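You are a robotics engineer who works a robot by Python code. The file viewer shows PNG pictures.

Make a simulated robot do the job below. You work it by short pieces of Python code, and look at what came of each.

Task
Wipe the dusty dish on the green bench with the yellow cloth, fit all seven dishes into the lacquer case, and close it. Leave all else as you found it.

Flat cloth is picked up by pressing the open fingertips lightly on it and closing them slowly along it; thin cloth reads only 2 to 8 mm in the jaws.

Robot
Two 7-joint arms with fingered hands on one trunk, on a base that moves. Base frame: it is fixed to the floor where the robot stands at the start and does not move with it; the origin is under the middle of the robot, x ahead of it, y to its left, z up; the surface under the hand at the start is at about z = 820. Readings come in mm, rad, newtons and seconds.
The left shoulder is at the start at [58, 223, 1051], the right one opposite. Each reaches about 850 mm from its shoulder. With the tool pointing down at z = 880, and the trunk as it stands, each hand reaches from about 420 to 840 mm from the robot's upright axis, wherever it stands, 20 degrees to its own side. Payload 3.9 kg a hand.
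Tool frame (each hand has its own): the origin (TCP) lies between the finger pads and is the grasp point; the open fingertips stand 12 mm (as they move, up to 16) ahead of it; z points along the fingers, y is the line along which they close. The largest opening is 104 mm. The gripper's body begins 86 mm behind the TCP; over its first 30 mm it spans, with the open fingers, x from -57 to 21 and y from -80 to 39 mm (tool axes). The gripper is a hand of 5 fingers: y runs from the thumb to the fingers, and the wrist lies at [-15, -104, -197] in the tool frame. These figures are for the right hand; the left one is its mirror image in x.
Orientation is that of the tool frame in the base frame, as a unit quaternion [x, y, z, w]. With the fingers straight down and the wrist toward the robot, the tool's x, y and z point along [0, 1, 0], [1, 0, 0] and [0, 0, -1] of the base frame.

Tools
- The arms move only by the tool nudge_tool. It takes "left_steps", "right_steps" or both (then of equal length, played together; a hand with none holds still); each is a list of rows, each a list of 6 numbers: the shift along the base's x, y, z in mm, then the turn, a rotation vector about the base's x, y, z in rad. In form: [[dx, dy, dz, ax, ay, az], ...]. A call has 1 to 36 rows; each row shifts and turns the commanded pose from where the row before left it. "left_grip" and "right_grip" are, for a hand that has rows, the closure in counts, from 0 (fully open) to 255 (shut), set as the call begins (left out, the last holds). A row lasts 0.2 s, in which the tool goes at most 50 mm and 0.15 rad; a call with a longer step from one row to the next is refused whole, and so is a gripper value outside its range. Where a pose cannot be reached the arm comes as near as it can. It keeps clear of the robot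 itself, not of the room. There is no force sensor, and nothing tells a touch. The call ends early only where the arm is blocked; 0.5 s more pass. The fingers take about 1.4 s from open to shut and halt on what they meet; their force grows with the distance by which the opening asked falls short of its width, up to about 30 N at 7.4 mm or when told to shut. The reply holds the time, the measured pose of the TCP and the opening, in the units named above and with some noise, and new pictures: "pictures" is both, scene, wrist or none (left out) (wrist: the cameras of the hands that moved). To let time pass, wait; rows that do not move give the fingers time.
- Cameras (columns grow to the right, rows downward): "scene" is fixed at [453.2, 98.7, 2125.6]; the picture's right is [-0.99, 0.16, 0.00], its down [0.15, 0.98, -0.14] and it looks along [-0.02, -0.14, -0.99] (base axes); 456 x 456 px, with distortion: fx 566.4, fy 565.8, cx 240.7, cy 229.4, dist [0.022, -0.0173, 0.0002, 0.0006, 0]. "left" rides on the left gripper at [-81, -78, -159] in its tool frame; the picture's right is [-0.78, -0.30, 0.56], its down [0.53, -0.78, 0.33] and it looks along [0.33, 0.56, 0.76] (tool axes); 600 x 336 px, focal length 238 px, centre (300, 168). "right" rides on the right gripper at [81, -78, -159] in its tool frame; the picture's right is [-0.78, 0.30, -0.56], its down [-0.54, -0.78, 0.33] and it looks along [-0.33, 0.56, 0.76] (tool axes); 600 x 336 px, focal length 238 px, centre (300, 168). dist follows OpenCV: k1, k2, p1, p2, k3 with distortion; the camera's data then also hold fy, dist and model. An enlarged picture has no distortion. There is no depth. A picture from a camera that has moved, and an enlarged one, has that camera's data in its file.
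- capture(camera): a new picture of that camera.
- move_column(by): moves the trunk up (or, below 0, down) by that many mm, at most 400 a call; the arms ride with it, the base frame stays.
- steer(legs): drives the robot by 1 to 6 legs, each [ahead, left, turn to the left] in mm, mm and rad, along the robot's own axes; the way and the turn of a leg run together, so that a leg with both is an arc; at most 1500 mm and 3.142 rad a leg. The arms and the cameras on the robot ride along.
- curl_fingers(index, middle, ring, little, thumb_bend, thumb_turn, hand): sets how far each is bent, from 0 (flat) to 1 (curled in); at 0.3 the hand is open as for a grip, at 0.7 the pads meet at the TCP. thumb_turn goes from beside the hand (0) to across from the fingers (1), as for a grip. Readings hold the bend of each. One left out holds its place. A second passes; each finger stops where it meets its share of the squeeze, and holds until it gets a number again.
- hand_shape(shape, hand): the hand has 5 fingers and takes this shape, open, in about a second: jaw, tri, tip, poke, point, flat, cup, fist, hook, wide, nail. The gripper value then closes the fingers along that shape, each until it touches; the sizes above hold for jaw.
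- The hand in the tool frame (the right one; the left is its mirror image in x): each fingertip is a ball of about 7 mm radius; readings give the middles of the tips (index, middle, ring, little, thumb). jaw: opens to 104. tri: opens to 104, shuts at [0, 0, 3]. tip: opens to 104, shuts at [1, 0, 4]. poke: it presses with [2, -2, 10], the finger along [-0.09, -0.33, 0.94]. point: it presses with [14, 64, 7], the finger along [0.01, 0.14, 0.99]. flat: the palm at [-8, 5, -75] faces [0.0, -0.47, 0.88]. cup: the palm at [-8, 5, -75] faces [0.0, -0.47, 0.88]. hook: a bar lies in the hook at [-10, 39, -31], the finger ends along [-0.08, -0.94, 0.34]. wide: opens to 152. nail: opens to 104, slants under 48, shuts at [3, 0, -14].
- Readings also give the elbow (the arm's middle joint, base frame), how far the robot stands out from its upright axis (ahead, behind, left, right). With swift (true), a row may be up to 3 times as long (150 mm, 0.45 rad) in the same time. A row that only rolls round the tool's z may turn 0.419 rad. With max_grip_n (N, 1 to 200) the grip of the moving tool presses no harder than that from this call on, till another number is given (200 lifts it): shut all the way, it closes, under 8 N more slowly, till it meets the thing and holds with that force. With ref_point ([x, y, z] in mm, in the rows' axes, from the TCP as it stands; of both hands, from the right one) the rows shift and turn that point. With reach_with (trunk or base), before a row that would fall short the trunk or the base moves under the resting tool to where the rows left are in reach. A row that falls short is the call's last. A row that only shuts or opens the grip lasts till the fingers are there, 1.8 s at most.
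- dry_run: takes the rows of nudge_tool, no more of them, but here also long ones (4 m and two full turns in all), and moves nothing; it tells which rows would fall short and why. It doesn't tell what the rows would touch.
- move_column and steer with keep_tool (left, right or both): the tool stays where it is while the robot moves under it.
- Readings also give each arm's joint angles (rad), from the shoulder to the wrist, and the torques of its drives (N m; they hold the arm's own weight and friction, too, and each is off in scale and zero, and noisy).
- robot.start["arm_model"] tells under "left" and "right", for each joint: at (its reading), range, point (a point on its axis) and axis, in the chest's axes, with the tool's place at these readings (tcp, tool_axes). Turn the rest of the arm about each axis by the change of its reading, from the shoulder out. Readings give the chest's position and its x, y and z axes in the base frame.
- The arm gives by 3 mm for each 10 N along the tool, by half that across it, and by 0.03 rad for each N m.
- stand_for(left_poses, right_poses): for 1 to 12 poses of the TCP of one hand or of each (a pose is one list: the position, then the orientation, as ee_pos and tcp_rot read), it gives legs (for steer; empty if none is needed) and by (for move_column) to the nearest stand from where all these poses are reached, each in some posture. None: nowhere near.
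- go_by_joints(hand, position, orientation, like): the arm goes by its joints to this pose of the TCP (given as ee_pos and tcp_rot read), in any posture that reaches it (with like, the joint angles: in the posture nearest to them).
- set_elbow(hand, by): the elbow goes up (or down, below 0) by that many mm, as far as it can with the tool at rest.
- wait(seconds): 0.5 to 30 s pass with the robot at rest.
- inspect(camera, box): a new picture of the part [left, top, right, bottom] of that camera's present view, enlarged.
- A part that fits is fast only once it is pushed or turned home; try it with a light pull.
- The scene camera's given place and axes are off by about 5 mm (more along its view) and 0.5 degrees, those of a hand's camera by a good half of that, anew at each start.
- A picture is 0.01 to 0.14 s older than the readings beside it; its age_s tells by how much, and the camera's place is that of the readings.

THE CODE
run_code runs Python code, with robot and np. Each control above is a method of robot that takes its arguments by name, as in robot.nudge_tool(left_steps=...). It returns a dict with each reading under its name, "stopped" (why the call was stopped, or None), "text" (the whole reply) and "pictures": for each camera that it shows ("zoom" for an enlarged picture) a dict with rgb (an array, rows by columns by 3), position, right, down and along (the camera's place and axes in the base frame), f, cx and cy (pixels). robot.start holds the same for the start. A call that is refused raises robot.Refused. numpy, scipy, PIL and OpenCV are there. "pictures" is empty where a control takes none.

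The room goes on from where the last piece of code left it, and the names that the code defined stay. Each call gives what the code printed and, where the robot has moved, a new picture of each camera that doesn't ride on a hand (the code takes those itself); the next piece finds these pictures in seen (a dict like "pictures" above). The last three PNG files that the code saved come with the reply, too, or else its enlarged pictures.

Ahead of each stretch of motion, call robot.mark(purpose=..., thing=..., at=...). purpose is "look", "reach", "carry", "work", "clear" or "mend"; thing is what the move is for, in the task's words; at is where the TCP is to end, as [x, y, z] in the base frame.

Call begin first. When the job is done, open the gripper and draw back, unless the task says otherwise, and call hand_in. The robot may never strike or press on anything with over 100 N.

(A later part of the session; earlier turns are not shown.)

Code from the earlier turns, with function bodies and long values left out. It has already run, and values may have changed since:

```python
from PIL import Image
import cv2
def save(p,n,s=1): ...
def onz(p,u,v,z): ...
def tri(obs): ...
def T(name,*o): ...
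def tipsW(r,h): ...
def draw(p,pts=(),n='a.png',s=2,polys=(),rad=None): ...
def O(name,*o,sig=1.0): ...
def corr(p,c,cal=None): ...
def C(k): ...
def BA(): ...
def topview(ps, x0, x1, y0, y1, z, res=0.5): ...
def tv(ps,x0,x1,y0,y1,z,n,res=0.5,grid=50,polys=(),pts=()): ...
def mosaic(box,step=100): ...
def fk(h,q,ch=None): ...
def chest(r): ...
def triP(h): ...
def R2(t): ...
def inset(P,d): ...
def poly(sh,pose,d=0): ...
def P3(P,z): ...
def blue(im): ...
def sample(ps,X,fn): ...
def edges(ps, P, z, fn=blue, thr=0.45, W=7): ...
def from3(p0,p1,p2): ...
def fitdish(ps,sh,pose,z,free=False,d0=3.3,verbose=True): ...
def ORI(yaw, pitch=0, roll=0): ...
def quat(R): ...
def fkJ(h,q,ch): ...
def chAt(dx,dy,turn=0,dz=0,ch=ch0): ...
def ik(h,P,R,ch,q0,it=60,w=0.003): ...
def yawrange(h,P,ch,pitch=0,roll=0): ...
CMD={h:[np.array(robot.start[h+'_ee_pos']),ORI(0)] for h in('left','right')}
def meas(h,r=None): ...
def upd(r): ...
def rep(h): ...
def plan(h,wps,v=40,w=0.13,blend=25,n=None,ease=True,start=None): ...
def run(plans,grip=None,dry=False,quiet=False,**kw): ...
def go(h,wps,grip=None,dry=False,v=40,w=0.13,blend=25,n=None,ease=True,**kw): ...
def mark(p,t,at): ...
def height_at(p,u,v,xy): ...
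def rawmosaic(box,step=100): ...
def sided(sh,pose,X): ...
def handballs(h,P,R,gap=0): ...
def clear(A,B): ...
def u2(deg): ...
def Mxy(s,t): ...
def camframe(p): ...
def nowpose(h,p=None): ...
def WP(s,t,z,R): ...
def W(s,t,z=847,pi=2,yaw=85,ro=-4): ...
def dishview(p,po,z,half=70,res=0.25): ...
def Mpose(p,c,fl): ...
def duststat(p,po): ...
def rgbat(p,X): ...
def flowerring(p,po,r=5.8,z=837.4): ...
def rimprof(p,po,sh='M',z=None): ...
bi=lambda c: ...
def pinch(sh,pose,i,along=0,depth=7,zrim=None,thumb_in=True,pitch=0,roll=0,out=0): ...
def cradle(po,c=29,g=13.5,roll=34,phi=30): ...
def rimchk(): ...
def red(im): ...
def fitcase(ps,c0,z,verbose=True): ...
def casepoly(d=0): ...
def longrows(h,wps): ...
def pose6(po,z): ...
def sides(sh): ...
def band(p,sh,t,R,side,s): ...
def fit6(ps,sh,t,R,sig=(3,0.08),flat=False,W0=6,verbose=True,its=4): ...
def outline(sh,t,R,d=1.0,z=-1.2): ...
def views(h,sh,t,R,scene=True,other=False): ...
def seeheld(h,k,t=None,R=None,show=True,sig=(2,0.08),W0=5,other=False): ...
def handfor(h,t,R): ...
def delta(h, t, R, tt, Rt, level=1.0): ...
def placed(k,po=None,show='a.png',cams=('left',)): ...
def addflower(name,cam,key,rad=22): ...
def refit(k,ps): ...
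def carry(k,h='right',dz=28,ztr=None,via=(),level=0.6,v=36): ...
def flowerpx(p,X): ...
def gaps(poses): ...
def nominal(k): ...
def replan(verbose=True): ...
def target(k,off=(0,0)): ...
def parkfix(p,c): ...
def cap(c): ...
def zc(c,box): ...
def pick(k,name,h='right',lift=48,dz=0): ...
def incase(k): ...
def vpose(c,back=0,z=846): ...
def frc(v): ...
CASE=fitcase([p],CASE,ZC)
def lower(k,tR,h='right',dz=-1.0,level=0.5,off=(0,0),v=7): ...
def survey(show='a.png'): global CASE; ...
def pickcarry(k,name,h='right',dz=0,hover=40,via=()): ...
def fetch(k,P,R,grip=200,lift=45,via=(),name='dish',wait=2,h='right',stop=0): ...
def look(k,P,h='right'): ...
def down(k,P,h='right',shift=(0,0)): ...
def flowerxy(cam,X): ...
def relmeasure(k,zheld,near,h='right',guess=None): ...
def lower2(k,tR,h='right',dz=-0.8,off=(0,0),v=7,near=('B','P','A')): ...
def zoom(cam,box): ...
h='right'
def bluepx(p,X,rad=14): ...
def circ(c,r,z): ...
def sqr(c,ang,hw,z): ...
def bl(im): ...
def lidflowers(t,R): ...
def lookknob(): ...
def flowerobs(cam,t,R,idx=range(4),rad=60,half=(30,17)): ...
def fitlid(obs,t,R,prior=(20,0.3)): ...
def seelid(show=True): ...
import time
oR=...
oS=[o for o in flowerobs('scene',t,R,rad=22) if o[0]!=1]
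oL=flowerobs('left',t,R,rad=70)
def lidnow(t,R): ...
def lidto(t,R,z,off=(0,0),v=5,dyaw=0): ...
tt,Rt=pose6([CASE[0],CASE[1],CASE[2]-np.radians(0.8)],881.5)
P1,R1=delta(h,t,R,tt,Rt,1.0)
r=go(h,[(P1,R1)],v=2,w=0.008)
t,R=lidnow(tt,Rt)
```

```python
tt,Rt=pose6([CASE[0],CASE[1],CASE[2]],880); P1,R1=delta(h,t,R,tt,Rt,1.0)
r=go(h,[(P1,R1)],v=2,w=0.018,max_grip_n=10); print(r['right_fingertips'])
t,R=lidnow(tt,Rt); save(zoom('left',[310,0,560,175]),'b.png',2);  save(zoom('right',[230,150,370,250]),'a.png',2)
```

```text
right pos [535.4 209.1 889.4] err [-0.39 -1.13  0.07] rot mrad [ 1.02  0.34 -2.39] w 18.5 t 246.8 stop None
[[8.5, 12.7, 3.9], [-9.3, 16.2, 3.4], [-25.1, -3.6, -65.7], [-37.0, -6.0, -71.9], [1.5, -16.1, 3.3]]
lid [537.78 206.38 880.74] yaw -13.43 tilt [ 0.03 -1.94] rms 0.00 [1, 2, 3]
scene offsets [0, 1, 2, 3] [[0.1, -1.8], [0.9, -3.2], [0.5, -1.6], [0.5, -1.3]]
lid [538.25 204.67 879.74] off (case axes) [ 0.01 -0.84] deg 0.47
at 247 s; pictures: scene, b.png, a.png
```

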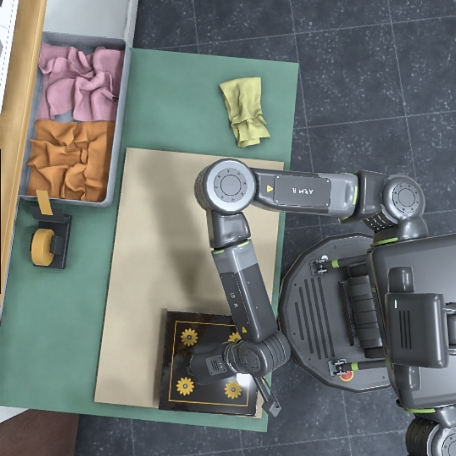

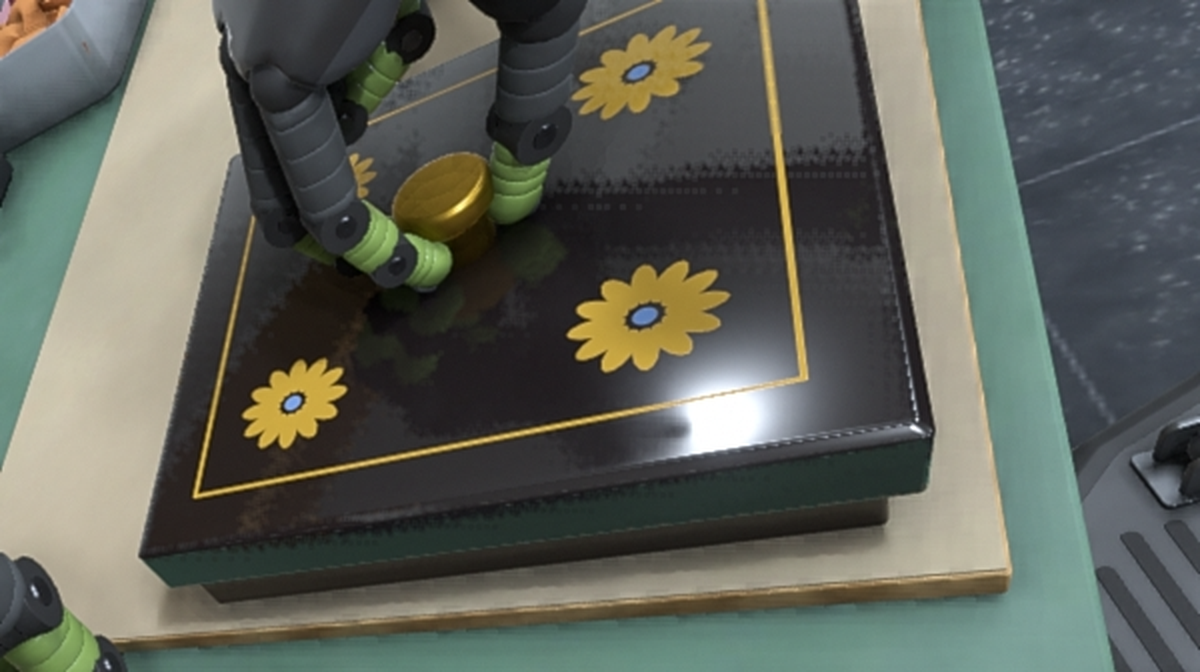

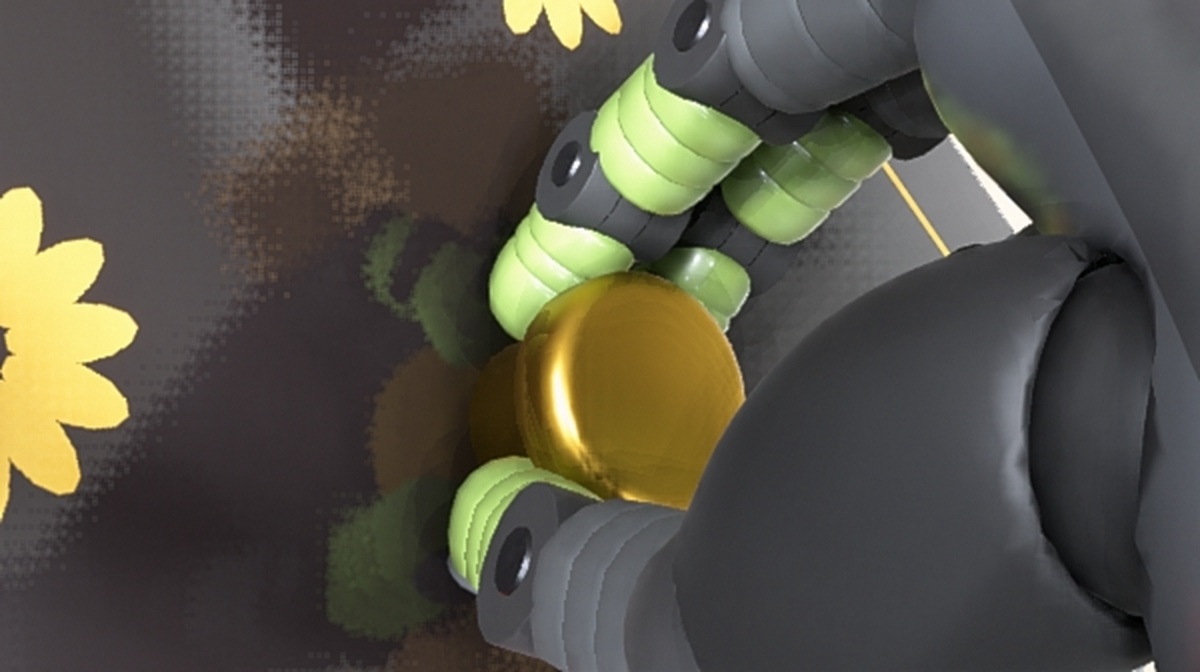

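```python
tt,Rt=pose6([CASE[0],CASE[1]-0.2,CASE[2]+np.radians(0.1)],868); P1,R1=delta(h,t,R,tt,Rt,0.7)
r=go(h,[(P1,R1)],v=4,w=0.018); print(r['right_fingertips'])
t,R=lidnow(tt,Rt); save(zoom('left',[310,0,560,175]),'b.png',2)
```

```text
right pos [536.4 210.1 879.7] err [ 0.15 -0.77  2.06] rot mrad [3.4  3.72 0.75] w 19.9 t 248.1 stop None
[[8.5, 12.7, 3.9], [-9.3, 16.2, 3.4], [-25.1, -3.6, -65.7], [-37.0, -6.0, -71.9], [0.7, -16.1, 1.9]]
lid [537.1  208.98 870.66] yaw -13.70 tilt [-0.   -0.18] rms 0.00 [1, 2, 3]
scene offsets [0, 2, 3] [[0.5, -3.1], [0.8, -2.9], [0.6, -2.7]]
lid [537.73 206.09 869.66] off (case axes) [-0.83  0.41] deg 0.19
at 248 s; pictures: scene, b.png
```

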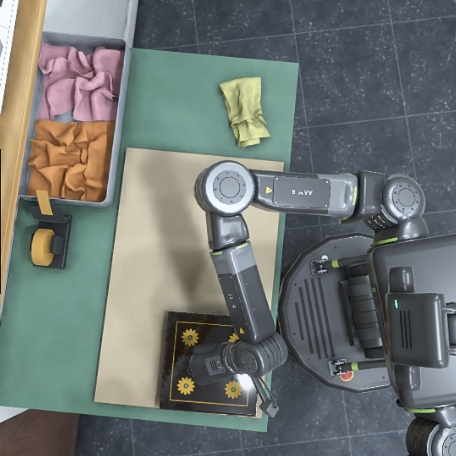

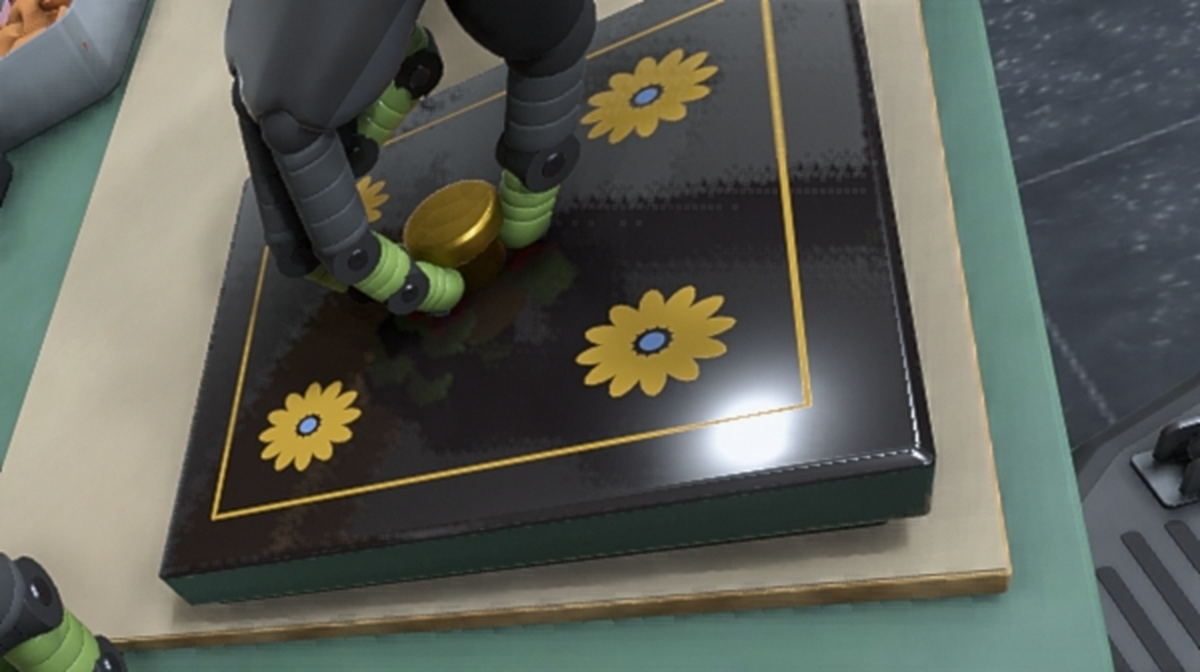

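```python
oL0=flowerobs('left',t,R,rad=70); z0=[(i,onz(p,*a,869.5)) for i,p,a in oL0]
mark('work','lid of the lacquer case',CMD[h][0]+[0,0,-2.5])
r=go(h,[(CMD[h][0]+[0,0,-2.5],None)],v=2); print(r['right_fingertips'])
oL1=flowerobs('left',t,R,rad=70); z1=[(i,onz(p,*a,869.5)) for i,p,a in oL1]; print(z0,z1,sep='\n')
t,R=lidnow(t,R); save(zoom('left',[310,0,560,175]),'b.png',2)
```

```text
right pos [536.4 210.4 879.8] err [ 0.15 -0.47  4.66] rot mrad [6.22 3.95 0.77] w 19.6 t 248.8 stop None
[[8.5, 12.7, 3.9], [-9.3, 16.2, 3.4], [-25.1, -3.6, -65.7], [-37.0, -6.0, -71.9], [-0.3, -16.3, 1.5]]
[(1, array([476.81, 168.57, 869.5 ])), (2, array([600.46, 243.28, 869.5 ])), (3, array([501.06, 267.54, 869.5 ]))]
[(1, array([476.23, 169.71, 869.5 ])), (2, array([599.2 , 244.18, 869.5 ])), (3, array([500.28, 268.25, 869.5 ]))]
lid [537.22 208.89 870.69] yaw -13.69 tilt [ 0.   -0.22] rms 0.00 [1, 2, 3]
scene offsets [0, 2, 3] [[0.4, -3.1], [0.7, -2.8], [0.6, -2.6]]
lid [537.83 206.05 869.69] off (case axes) [-0.73  0.39] deg 0.21
at 249 s; pictures: scene, b.png
```

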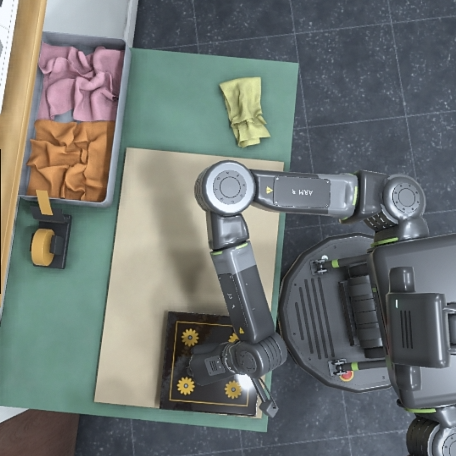

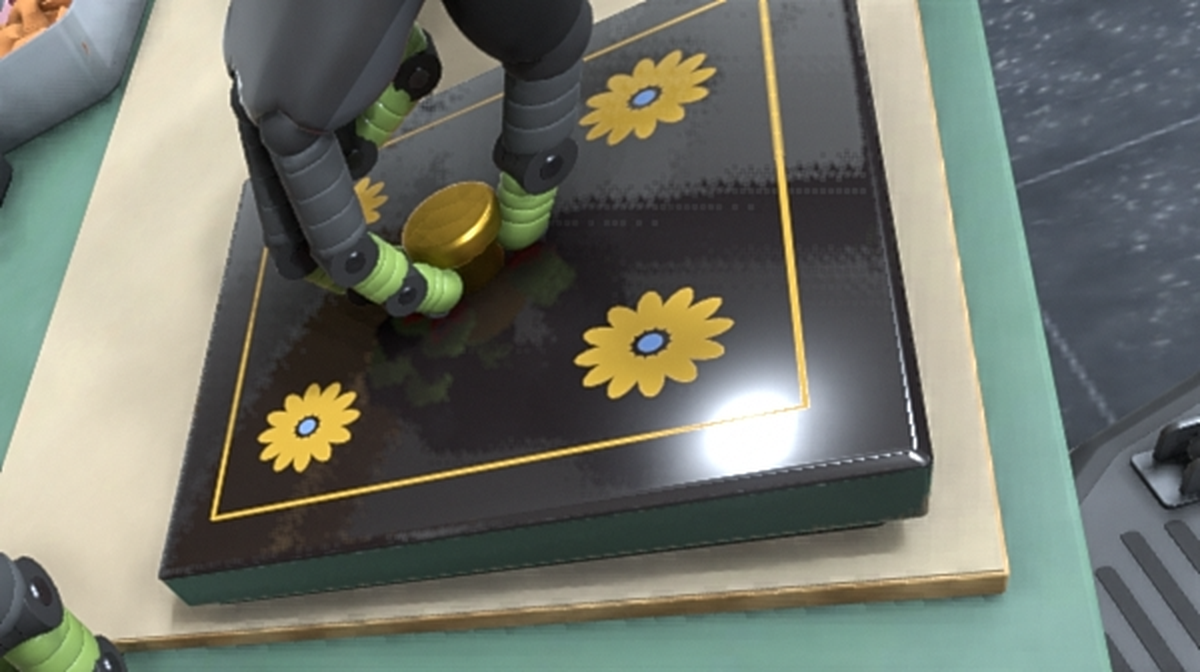

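```python
P0_,R0_=CMD[h]; Pend=np.array([530.,-40,1000]); Rend=ORI(10,10)
PL,RLf=CMD['left']; PLe=PL+[-45,35,55]
st=[P0_+[0,0,3.8],R0_]
a1,e1=plan(h,[(st[0]+[0,0,36],R0_)],v=12,ease=False,start=st)
a2,e2=plan(h,[(st[0]+[0,-8,85],R0_),(Pend,Rend)],v=36,w=0.1,blend=30,start=e1)
pr_=([[0.]*6]*2+a1+a2,e2)
b1,eL=plan('left',[(PLe,RLf)],v=14); plf_=([[0.]*6]*5+b1,eL)
res=run({h:pr_,'left':plf_},dry=True)
if 'every row' in res['text']:
    mark('clear','lid of the lacquer case',Pend)
    r=go(h,[(st[0],None)],v=4)
    r=run({h:pr_,'left':plf_},{h:60,'left':60})
    psc=zc('scene',[145,293,275,423]); draw(psc,[],'a.png',polys=[sqr(CASE,CASE[2],103,869.7)])
    save(cap('left'),'b.png',2); save(cap('right'),'c.png',2)
```

```text
15 rows: every row is in reach
left fingertips at the last pose, as now bent (base frame): [[577.0, 423.0, 1000.0], [594.0, 428.0, 1000.0], [599.0, 464.0, 1056.0], [609.0, 469.0, 1061.0], [574.0, 459.0, 997.0]]
right fingertips at the last pose, as now bent (base frame): [[541.0, -31.0, 997.0], [547.0, -47.0, 997.0], [519.0, -69.0, 1061.0], [518.0, -81.0, 1066.0], [515.0, -44.0, 992.0]]
right pos [536.1 209.8 879.9] err [-0.15 -1.07  0.96] rot mrad [1.88 5.02 0.71] w 19.2 t 249.5 stop None
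right pos [ 530.1  -41.5 1002.2] err [ 0.1 -1.5  2.2] rot mrad [ 1.65 -1.63  3.3 ] w 77.4 t 254.9 stop None
left pos [ 580.4  442.2 1000.5] err [0.4 2.2 0.5] rot mrad [ 0.82  6.01 -0.4 ] w 79.1 t 254.9 stop None
at 255 s; pictures: scene, a.png, b.png, c.png
```

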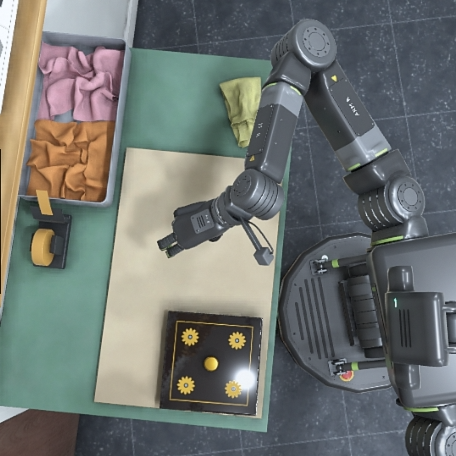

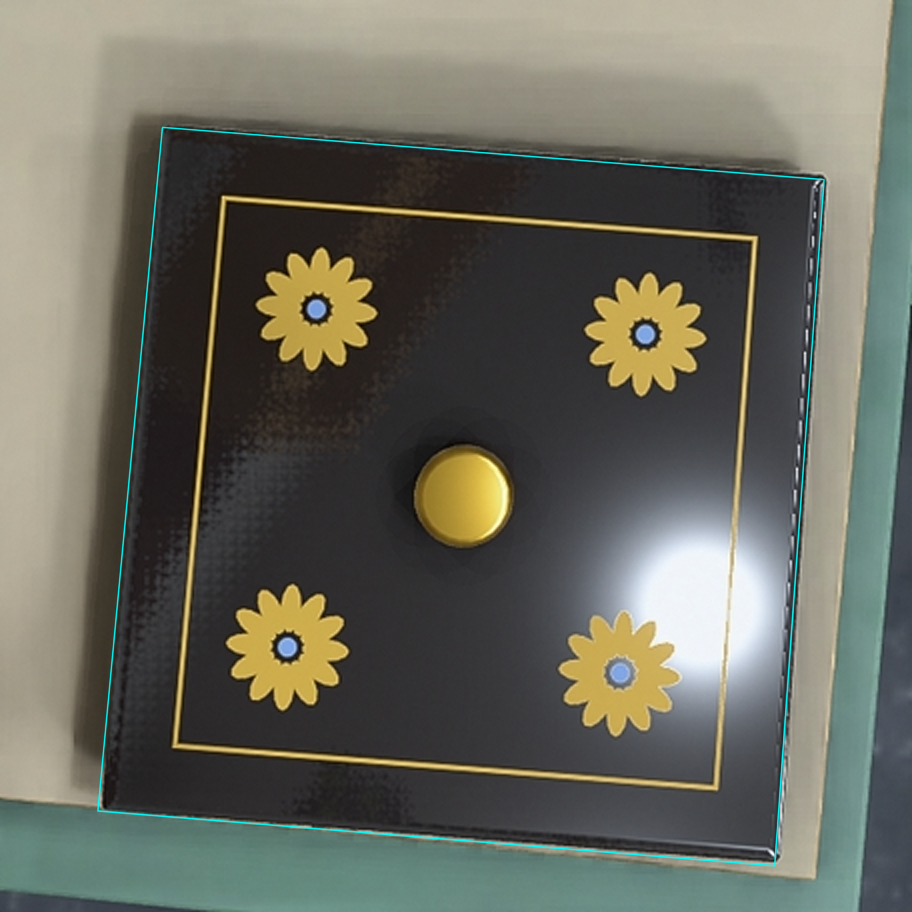

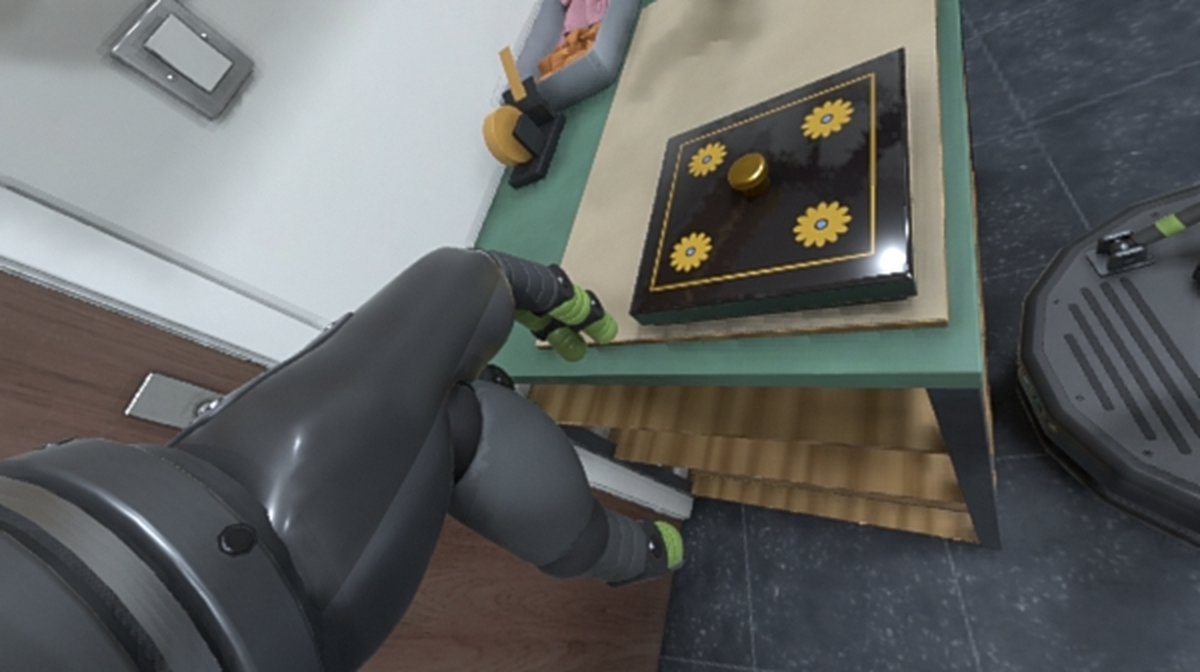

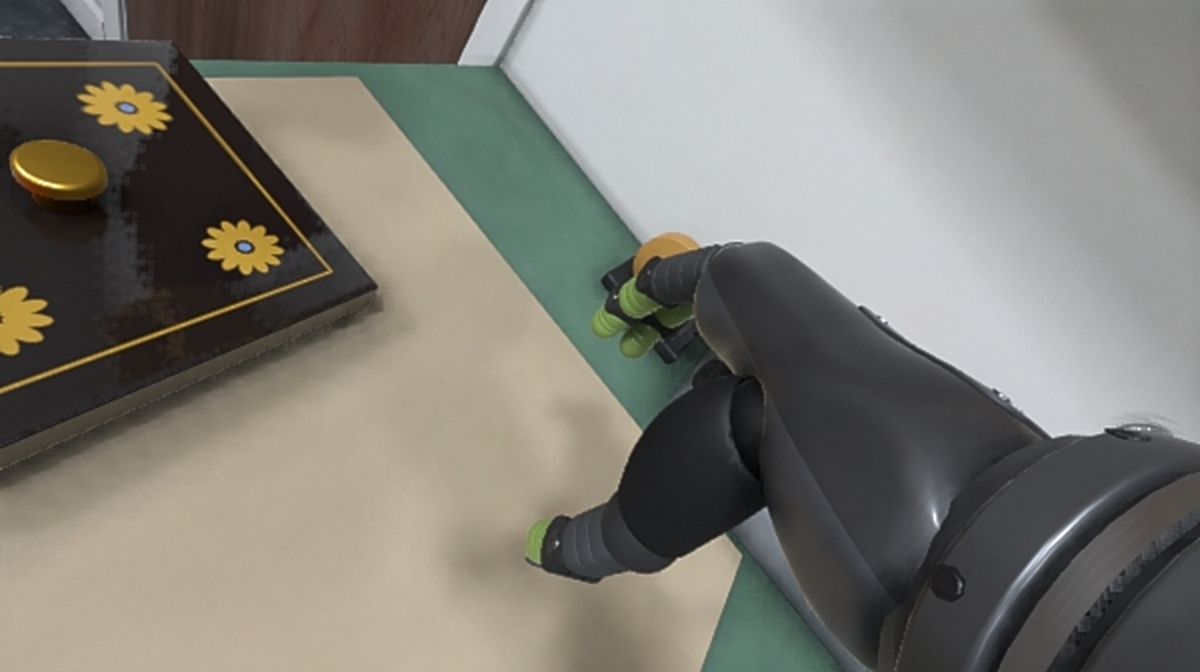

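```python
tt,Rt=pose6([CASE[0],CASE[1],CASE[2]],869.7)
oL=flowerobs('left',tt,Rt,rad=70); t,R=fitlid(oL,tt,Rt)
oS=flowerobs('scene',tt,Rt,rad=22); fitlid(oS+oL,tt,Rt)
draw(zc('left',[300,10,480,175]),[],'a.png',polys=[t+np.c_[np.array([[1,-1],[1,1],[-1,1],[-1,-1.]])*103,np.full(4,z)]@R.T for z in (0,-24)])
s0=robot.start['pictures']['scene']['rgb']; s1=robot.capture(camera='scene')['pictures']['scene']['rgb']
Image.fromarray(cv2.resize(np.hstack([s0,s1]),None,fx=1.7,fy=1.7,interpolation=cv2.INTER_CUBIC)).save('b.png')
```

```text
lid [537.61 207.21 869.59] yaw -13.64 tilt [0.09 0.01] rms 0.00 [0, 1, 2, 3]
lid [537.81 205.28 867.84] yaw -13.69 tilt [-0.19 -0.05] rms 0.20 [0, 1, 2, 3, 0, 1, 2, 3]
at 255 s; pictures: a.png, b.png
```

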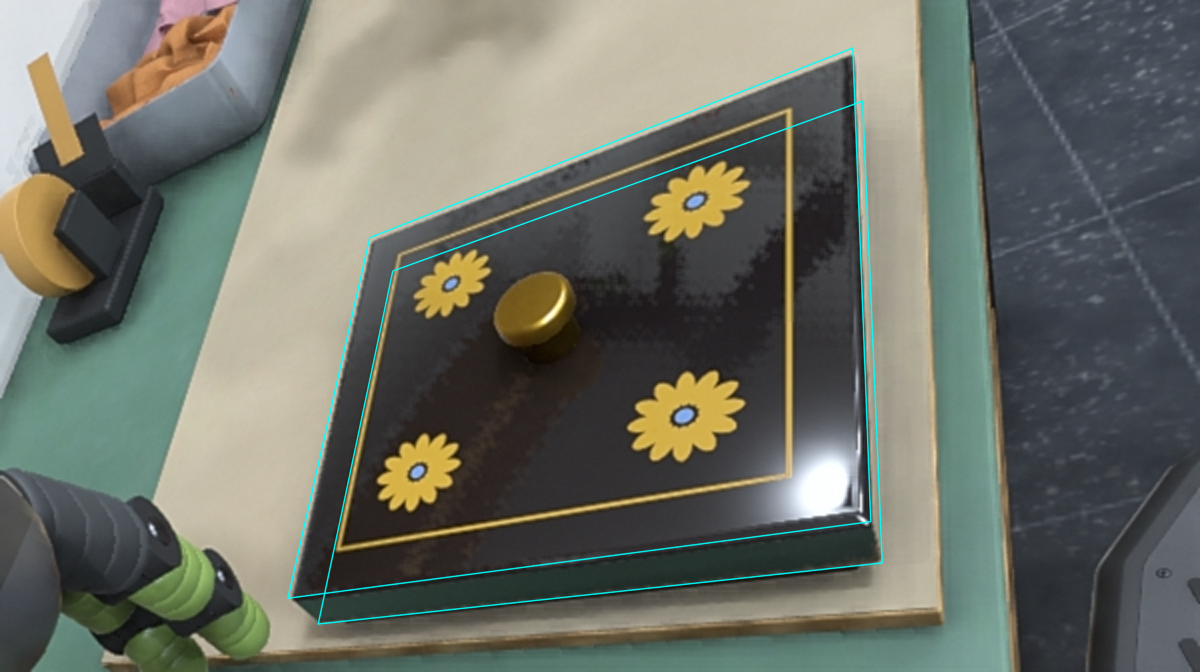

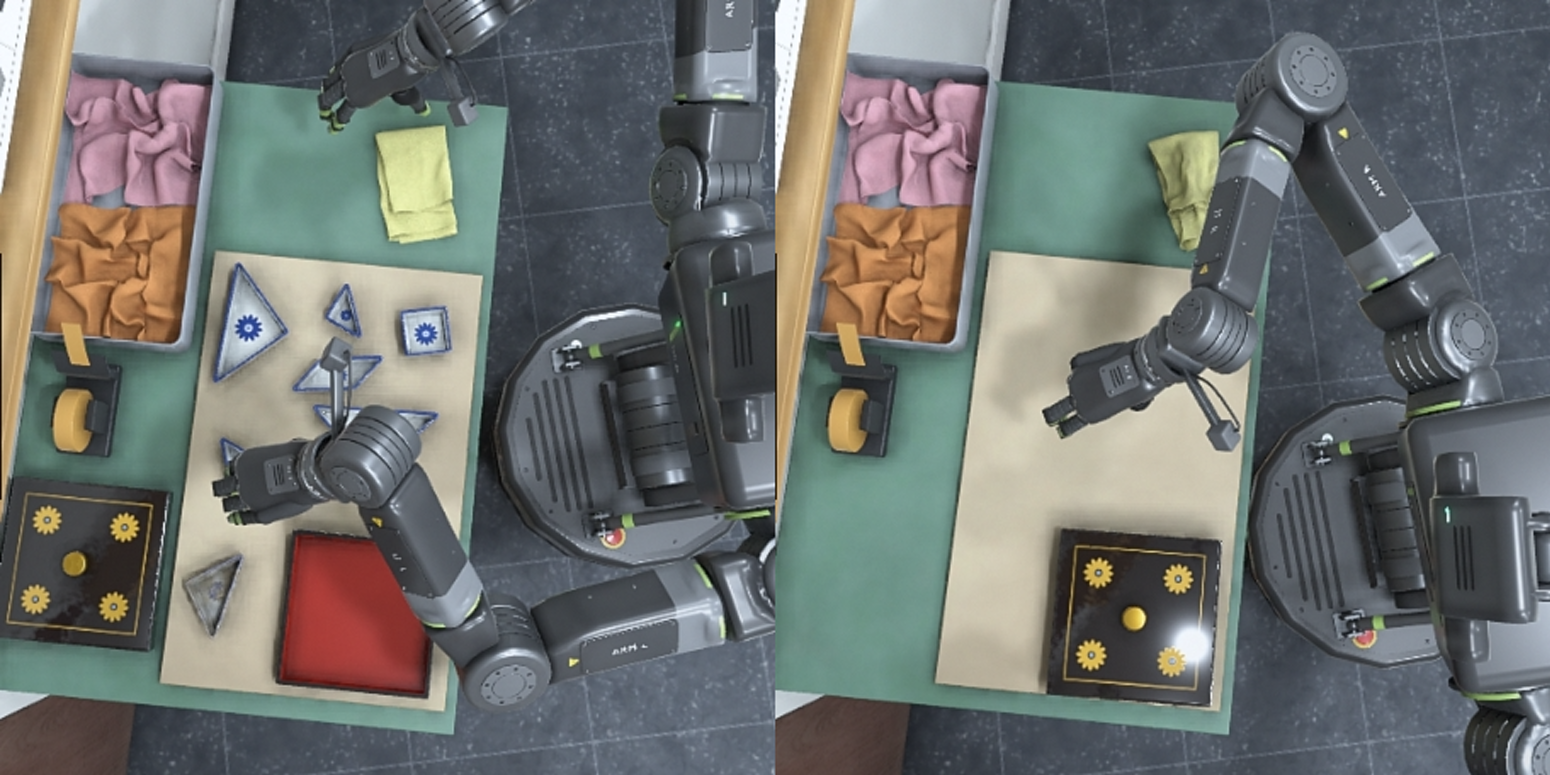

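Request:
hand_in()

```text
Handed in.
```

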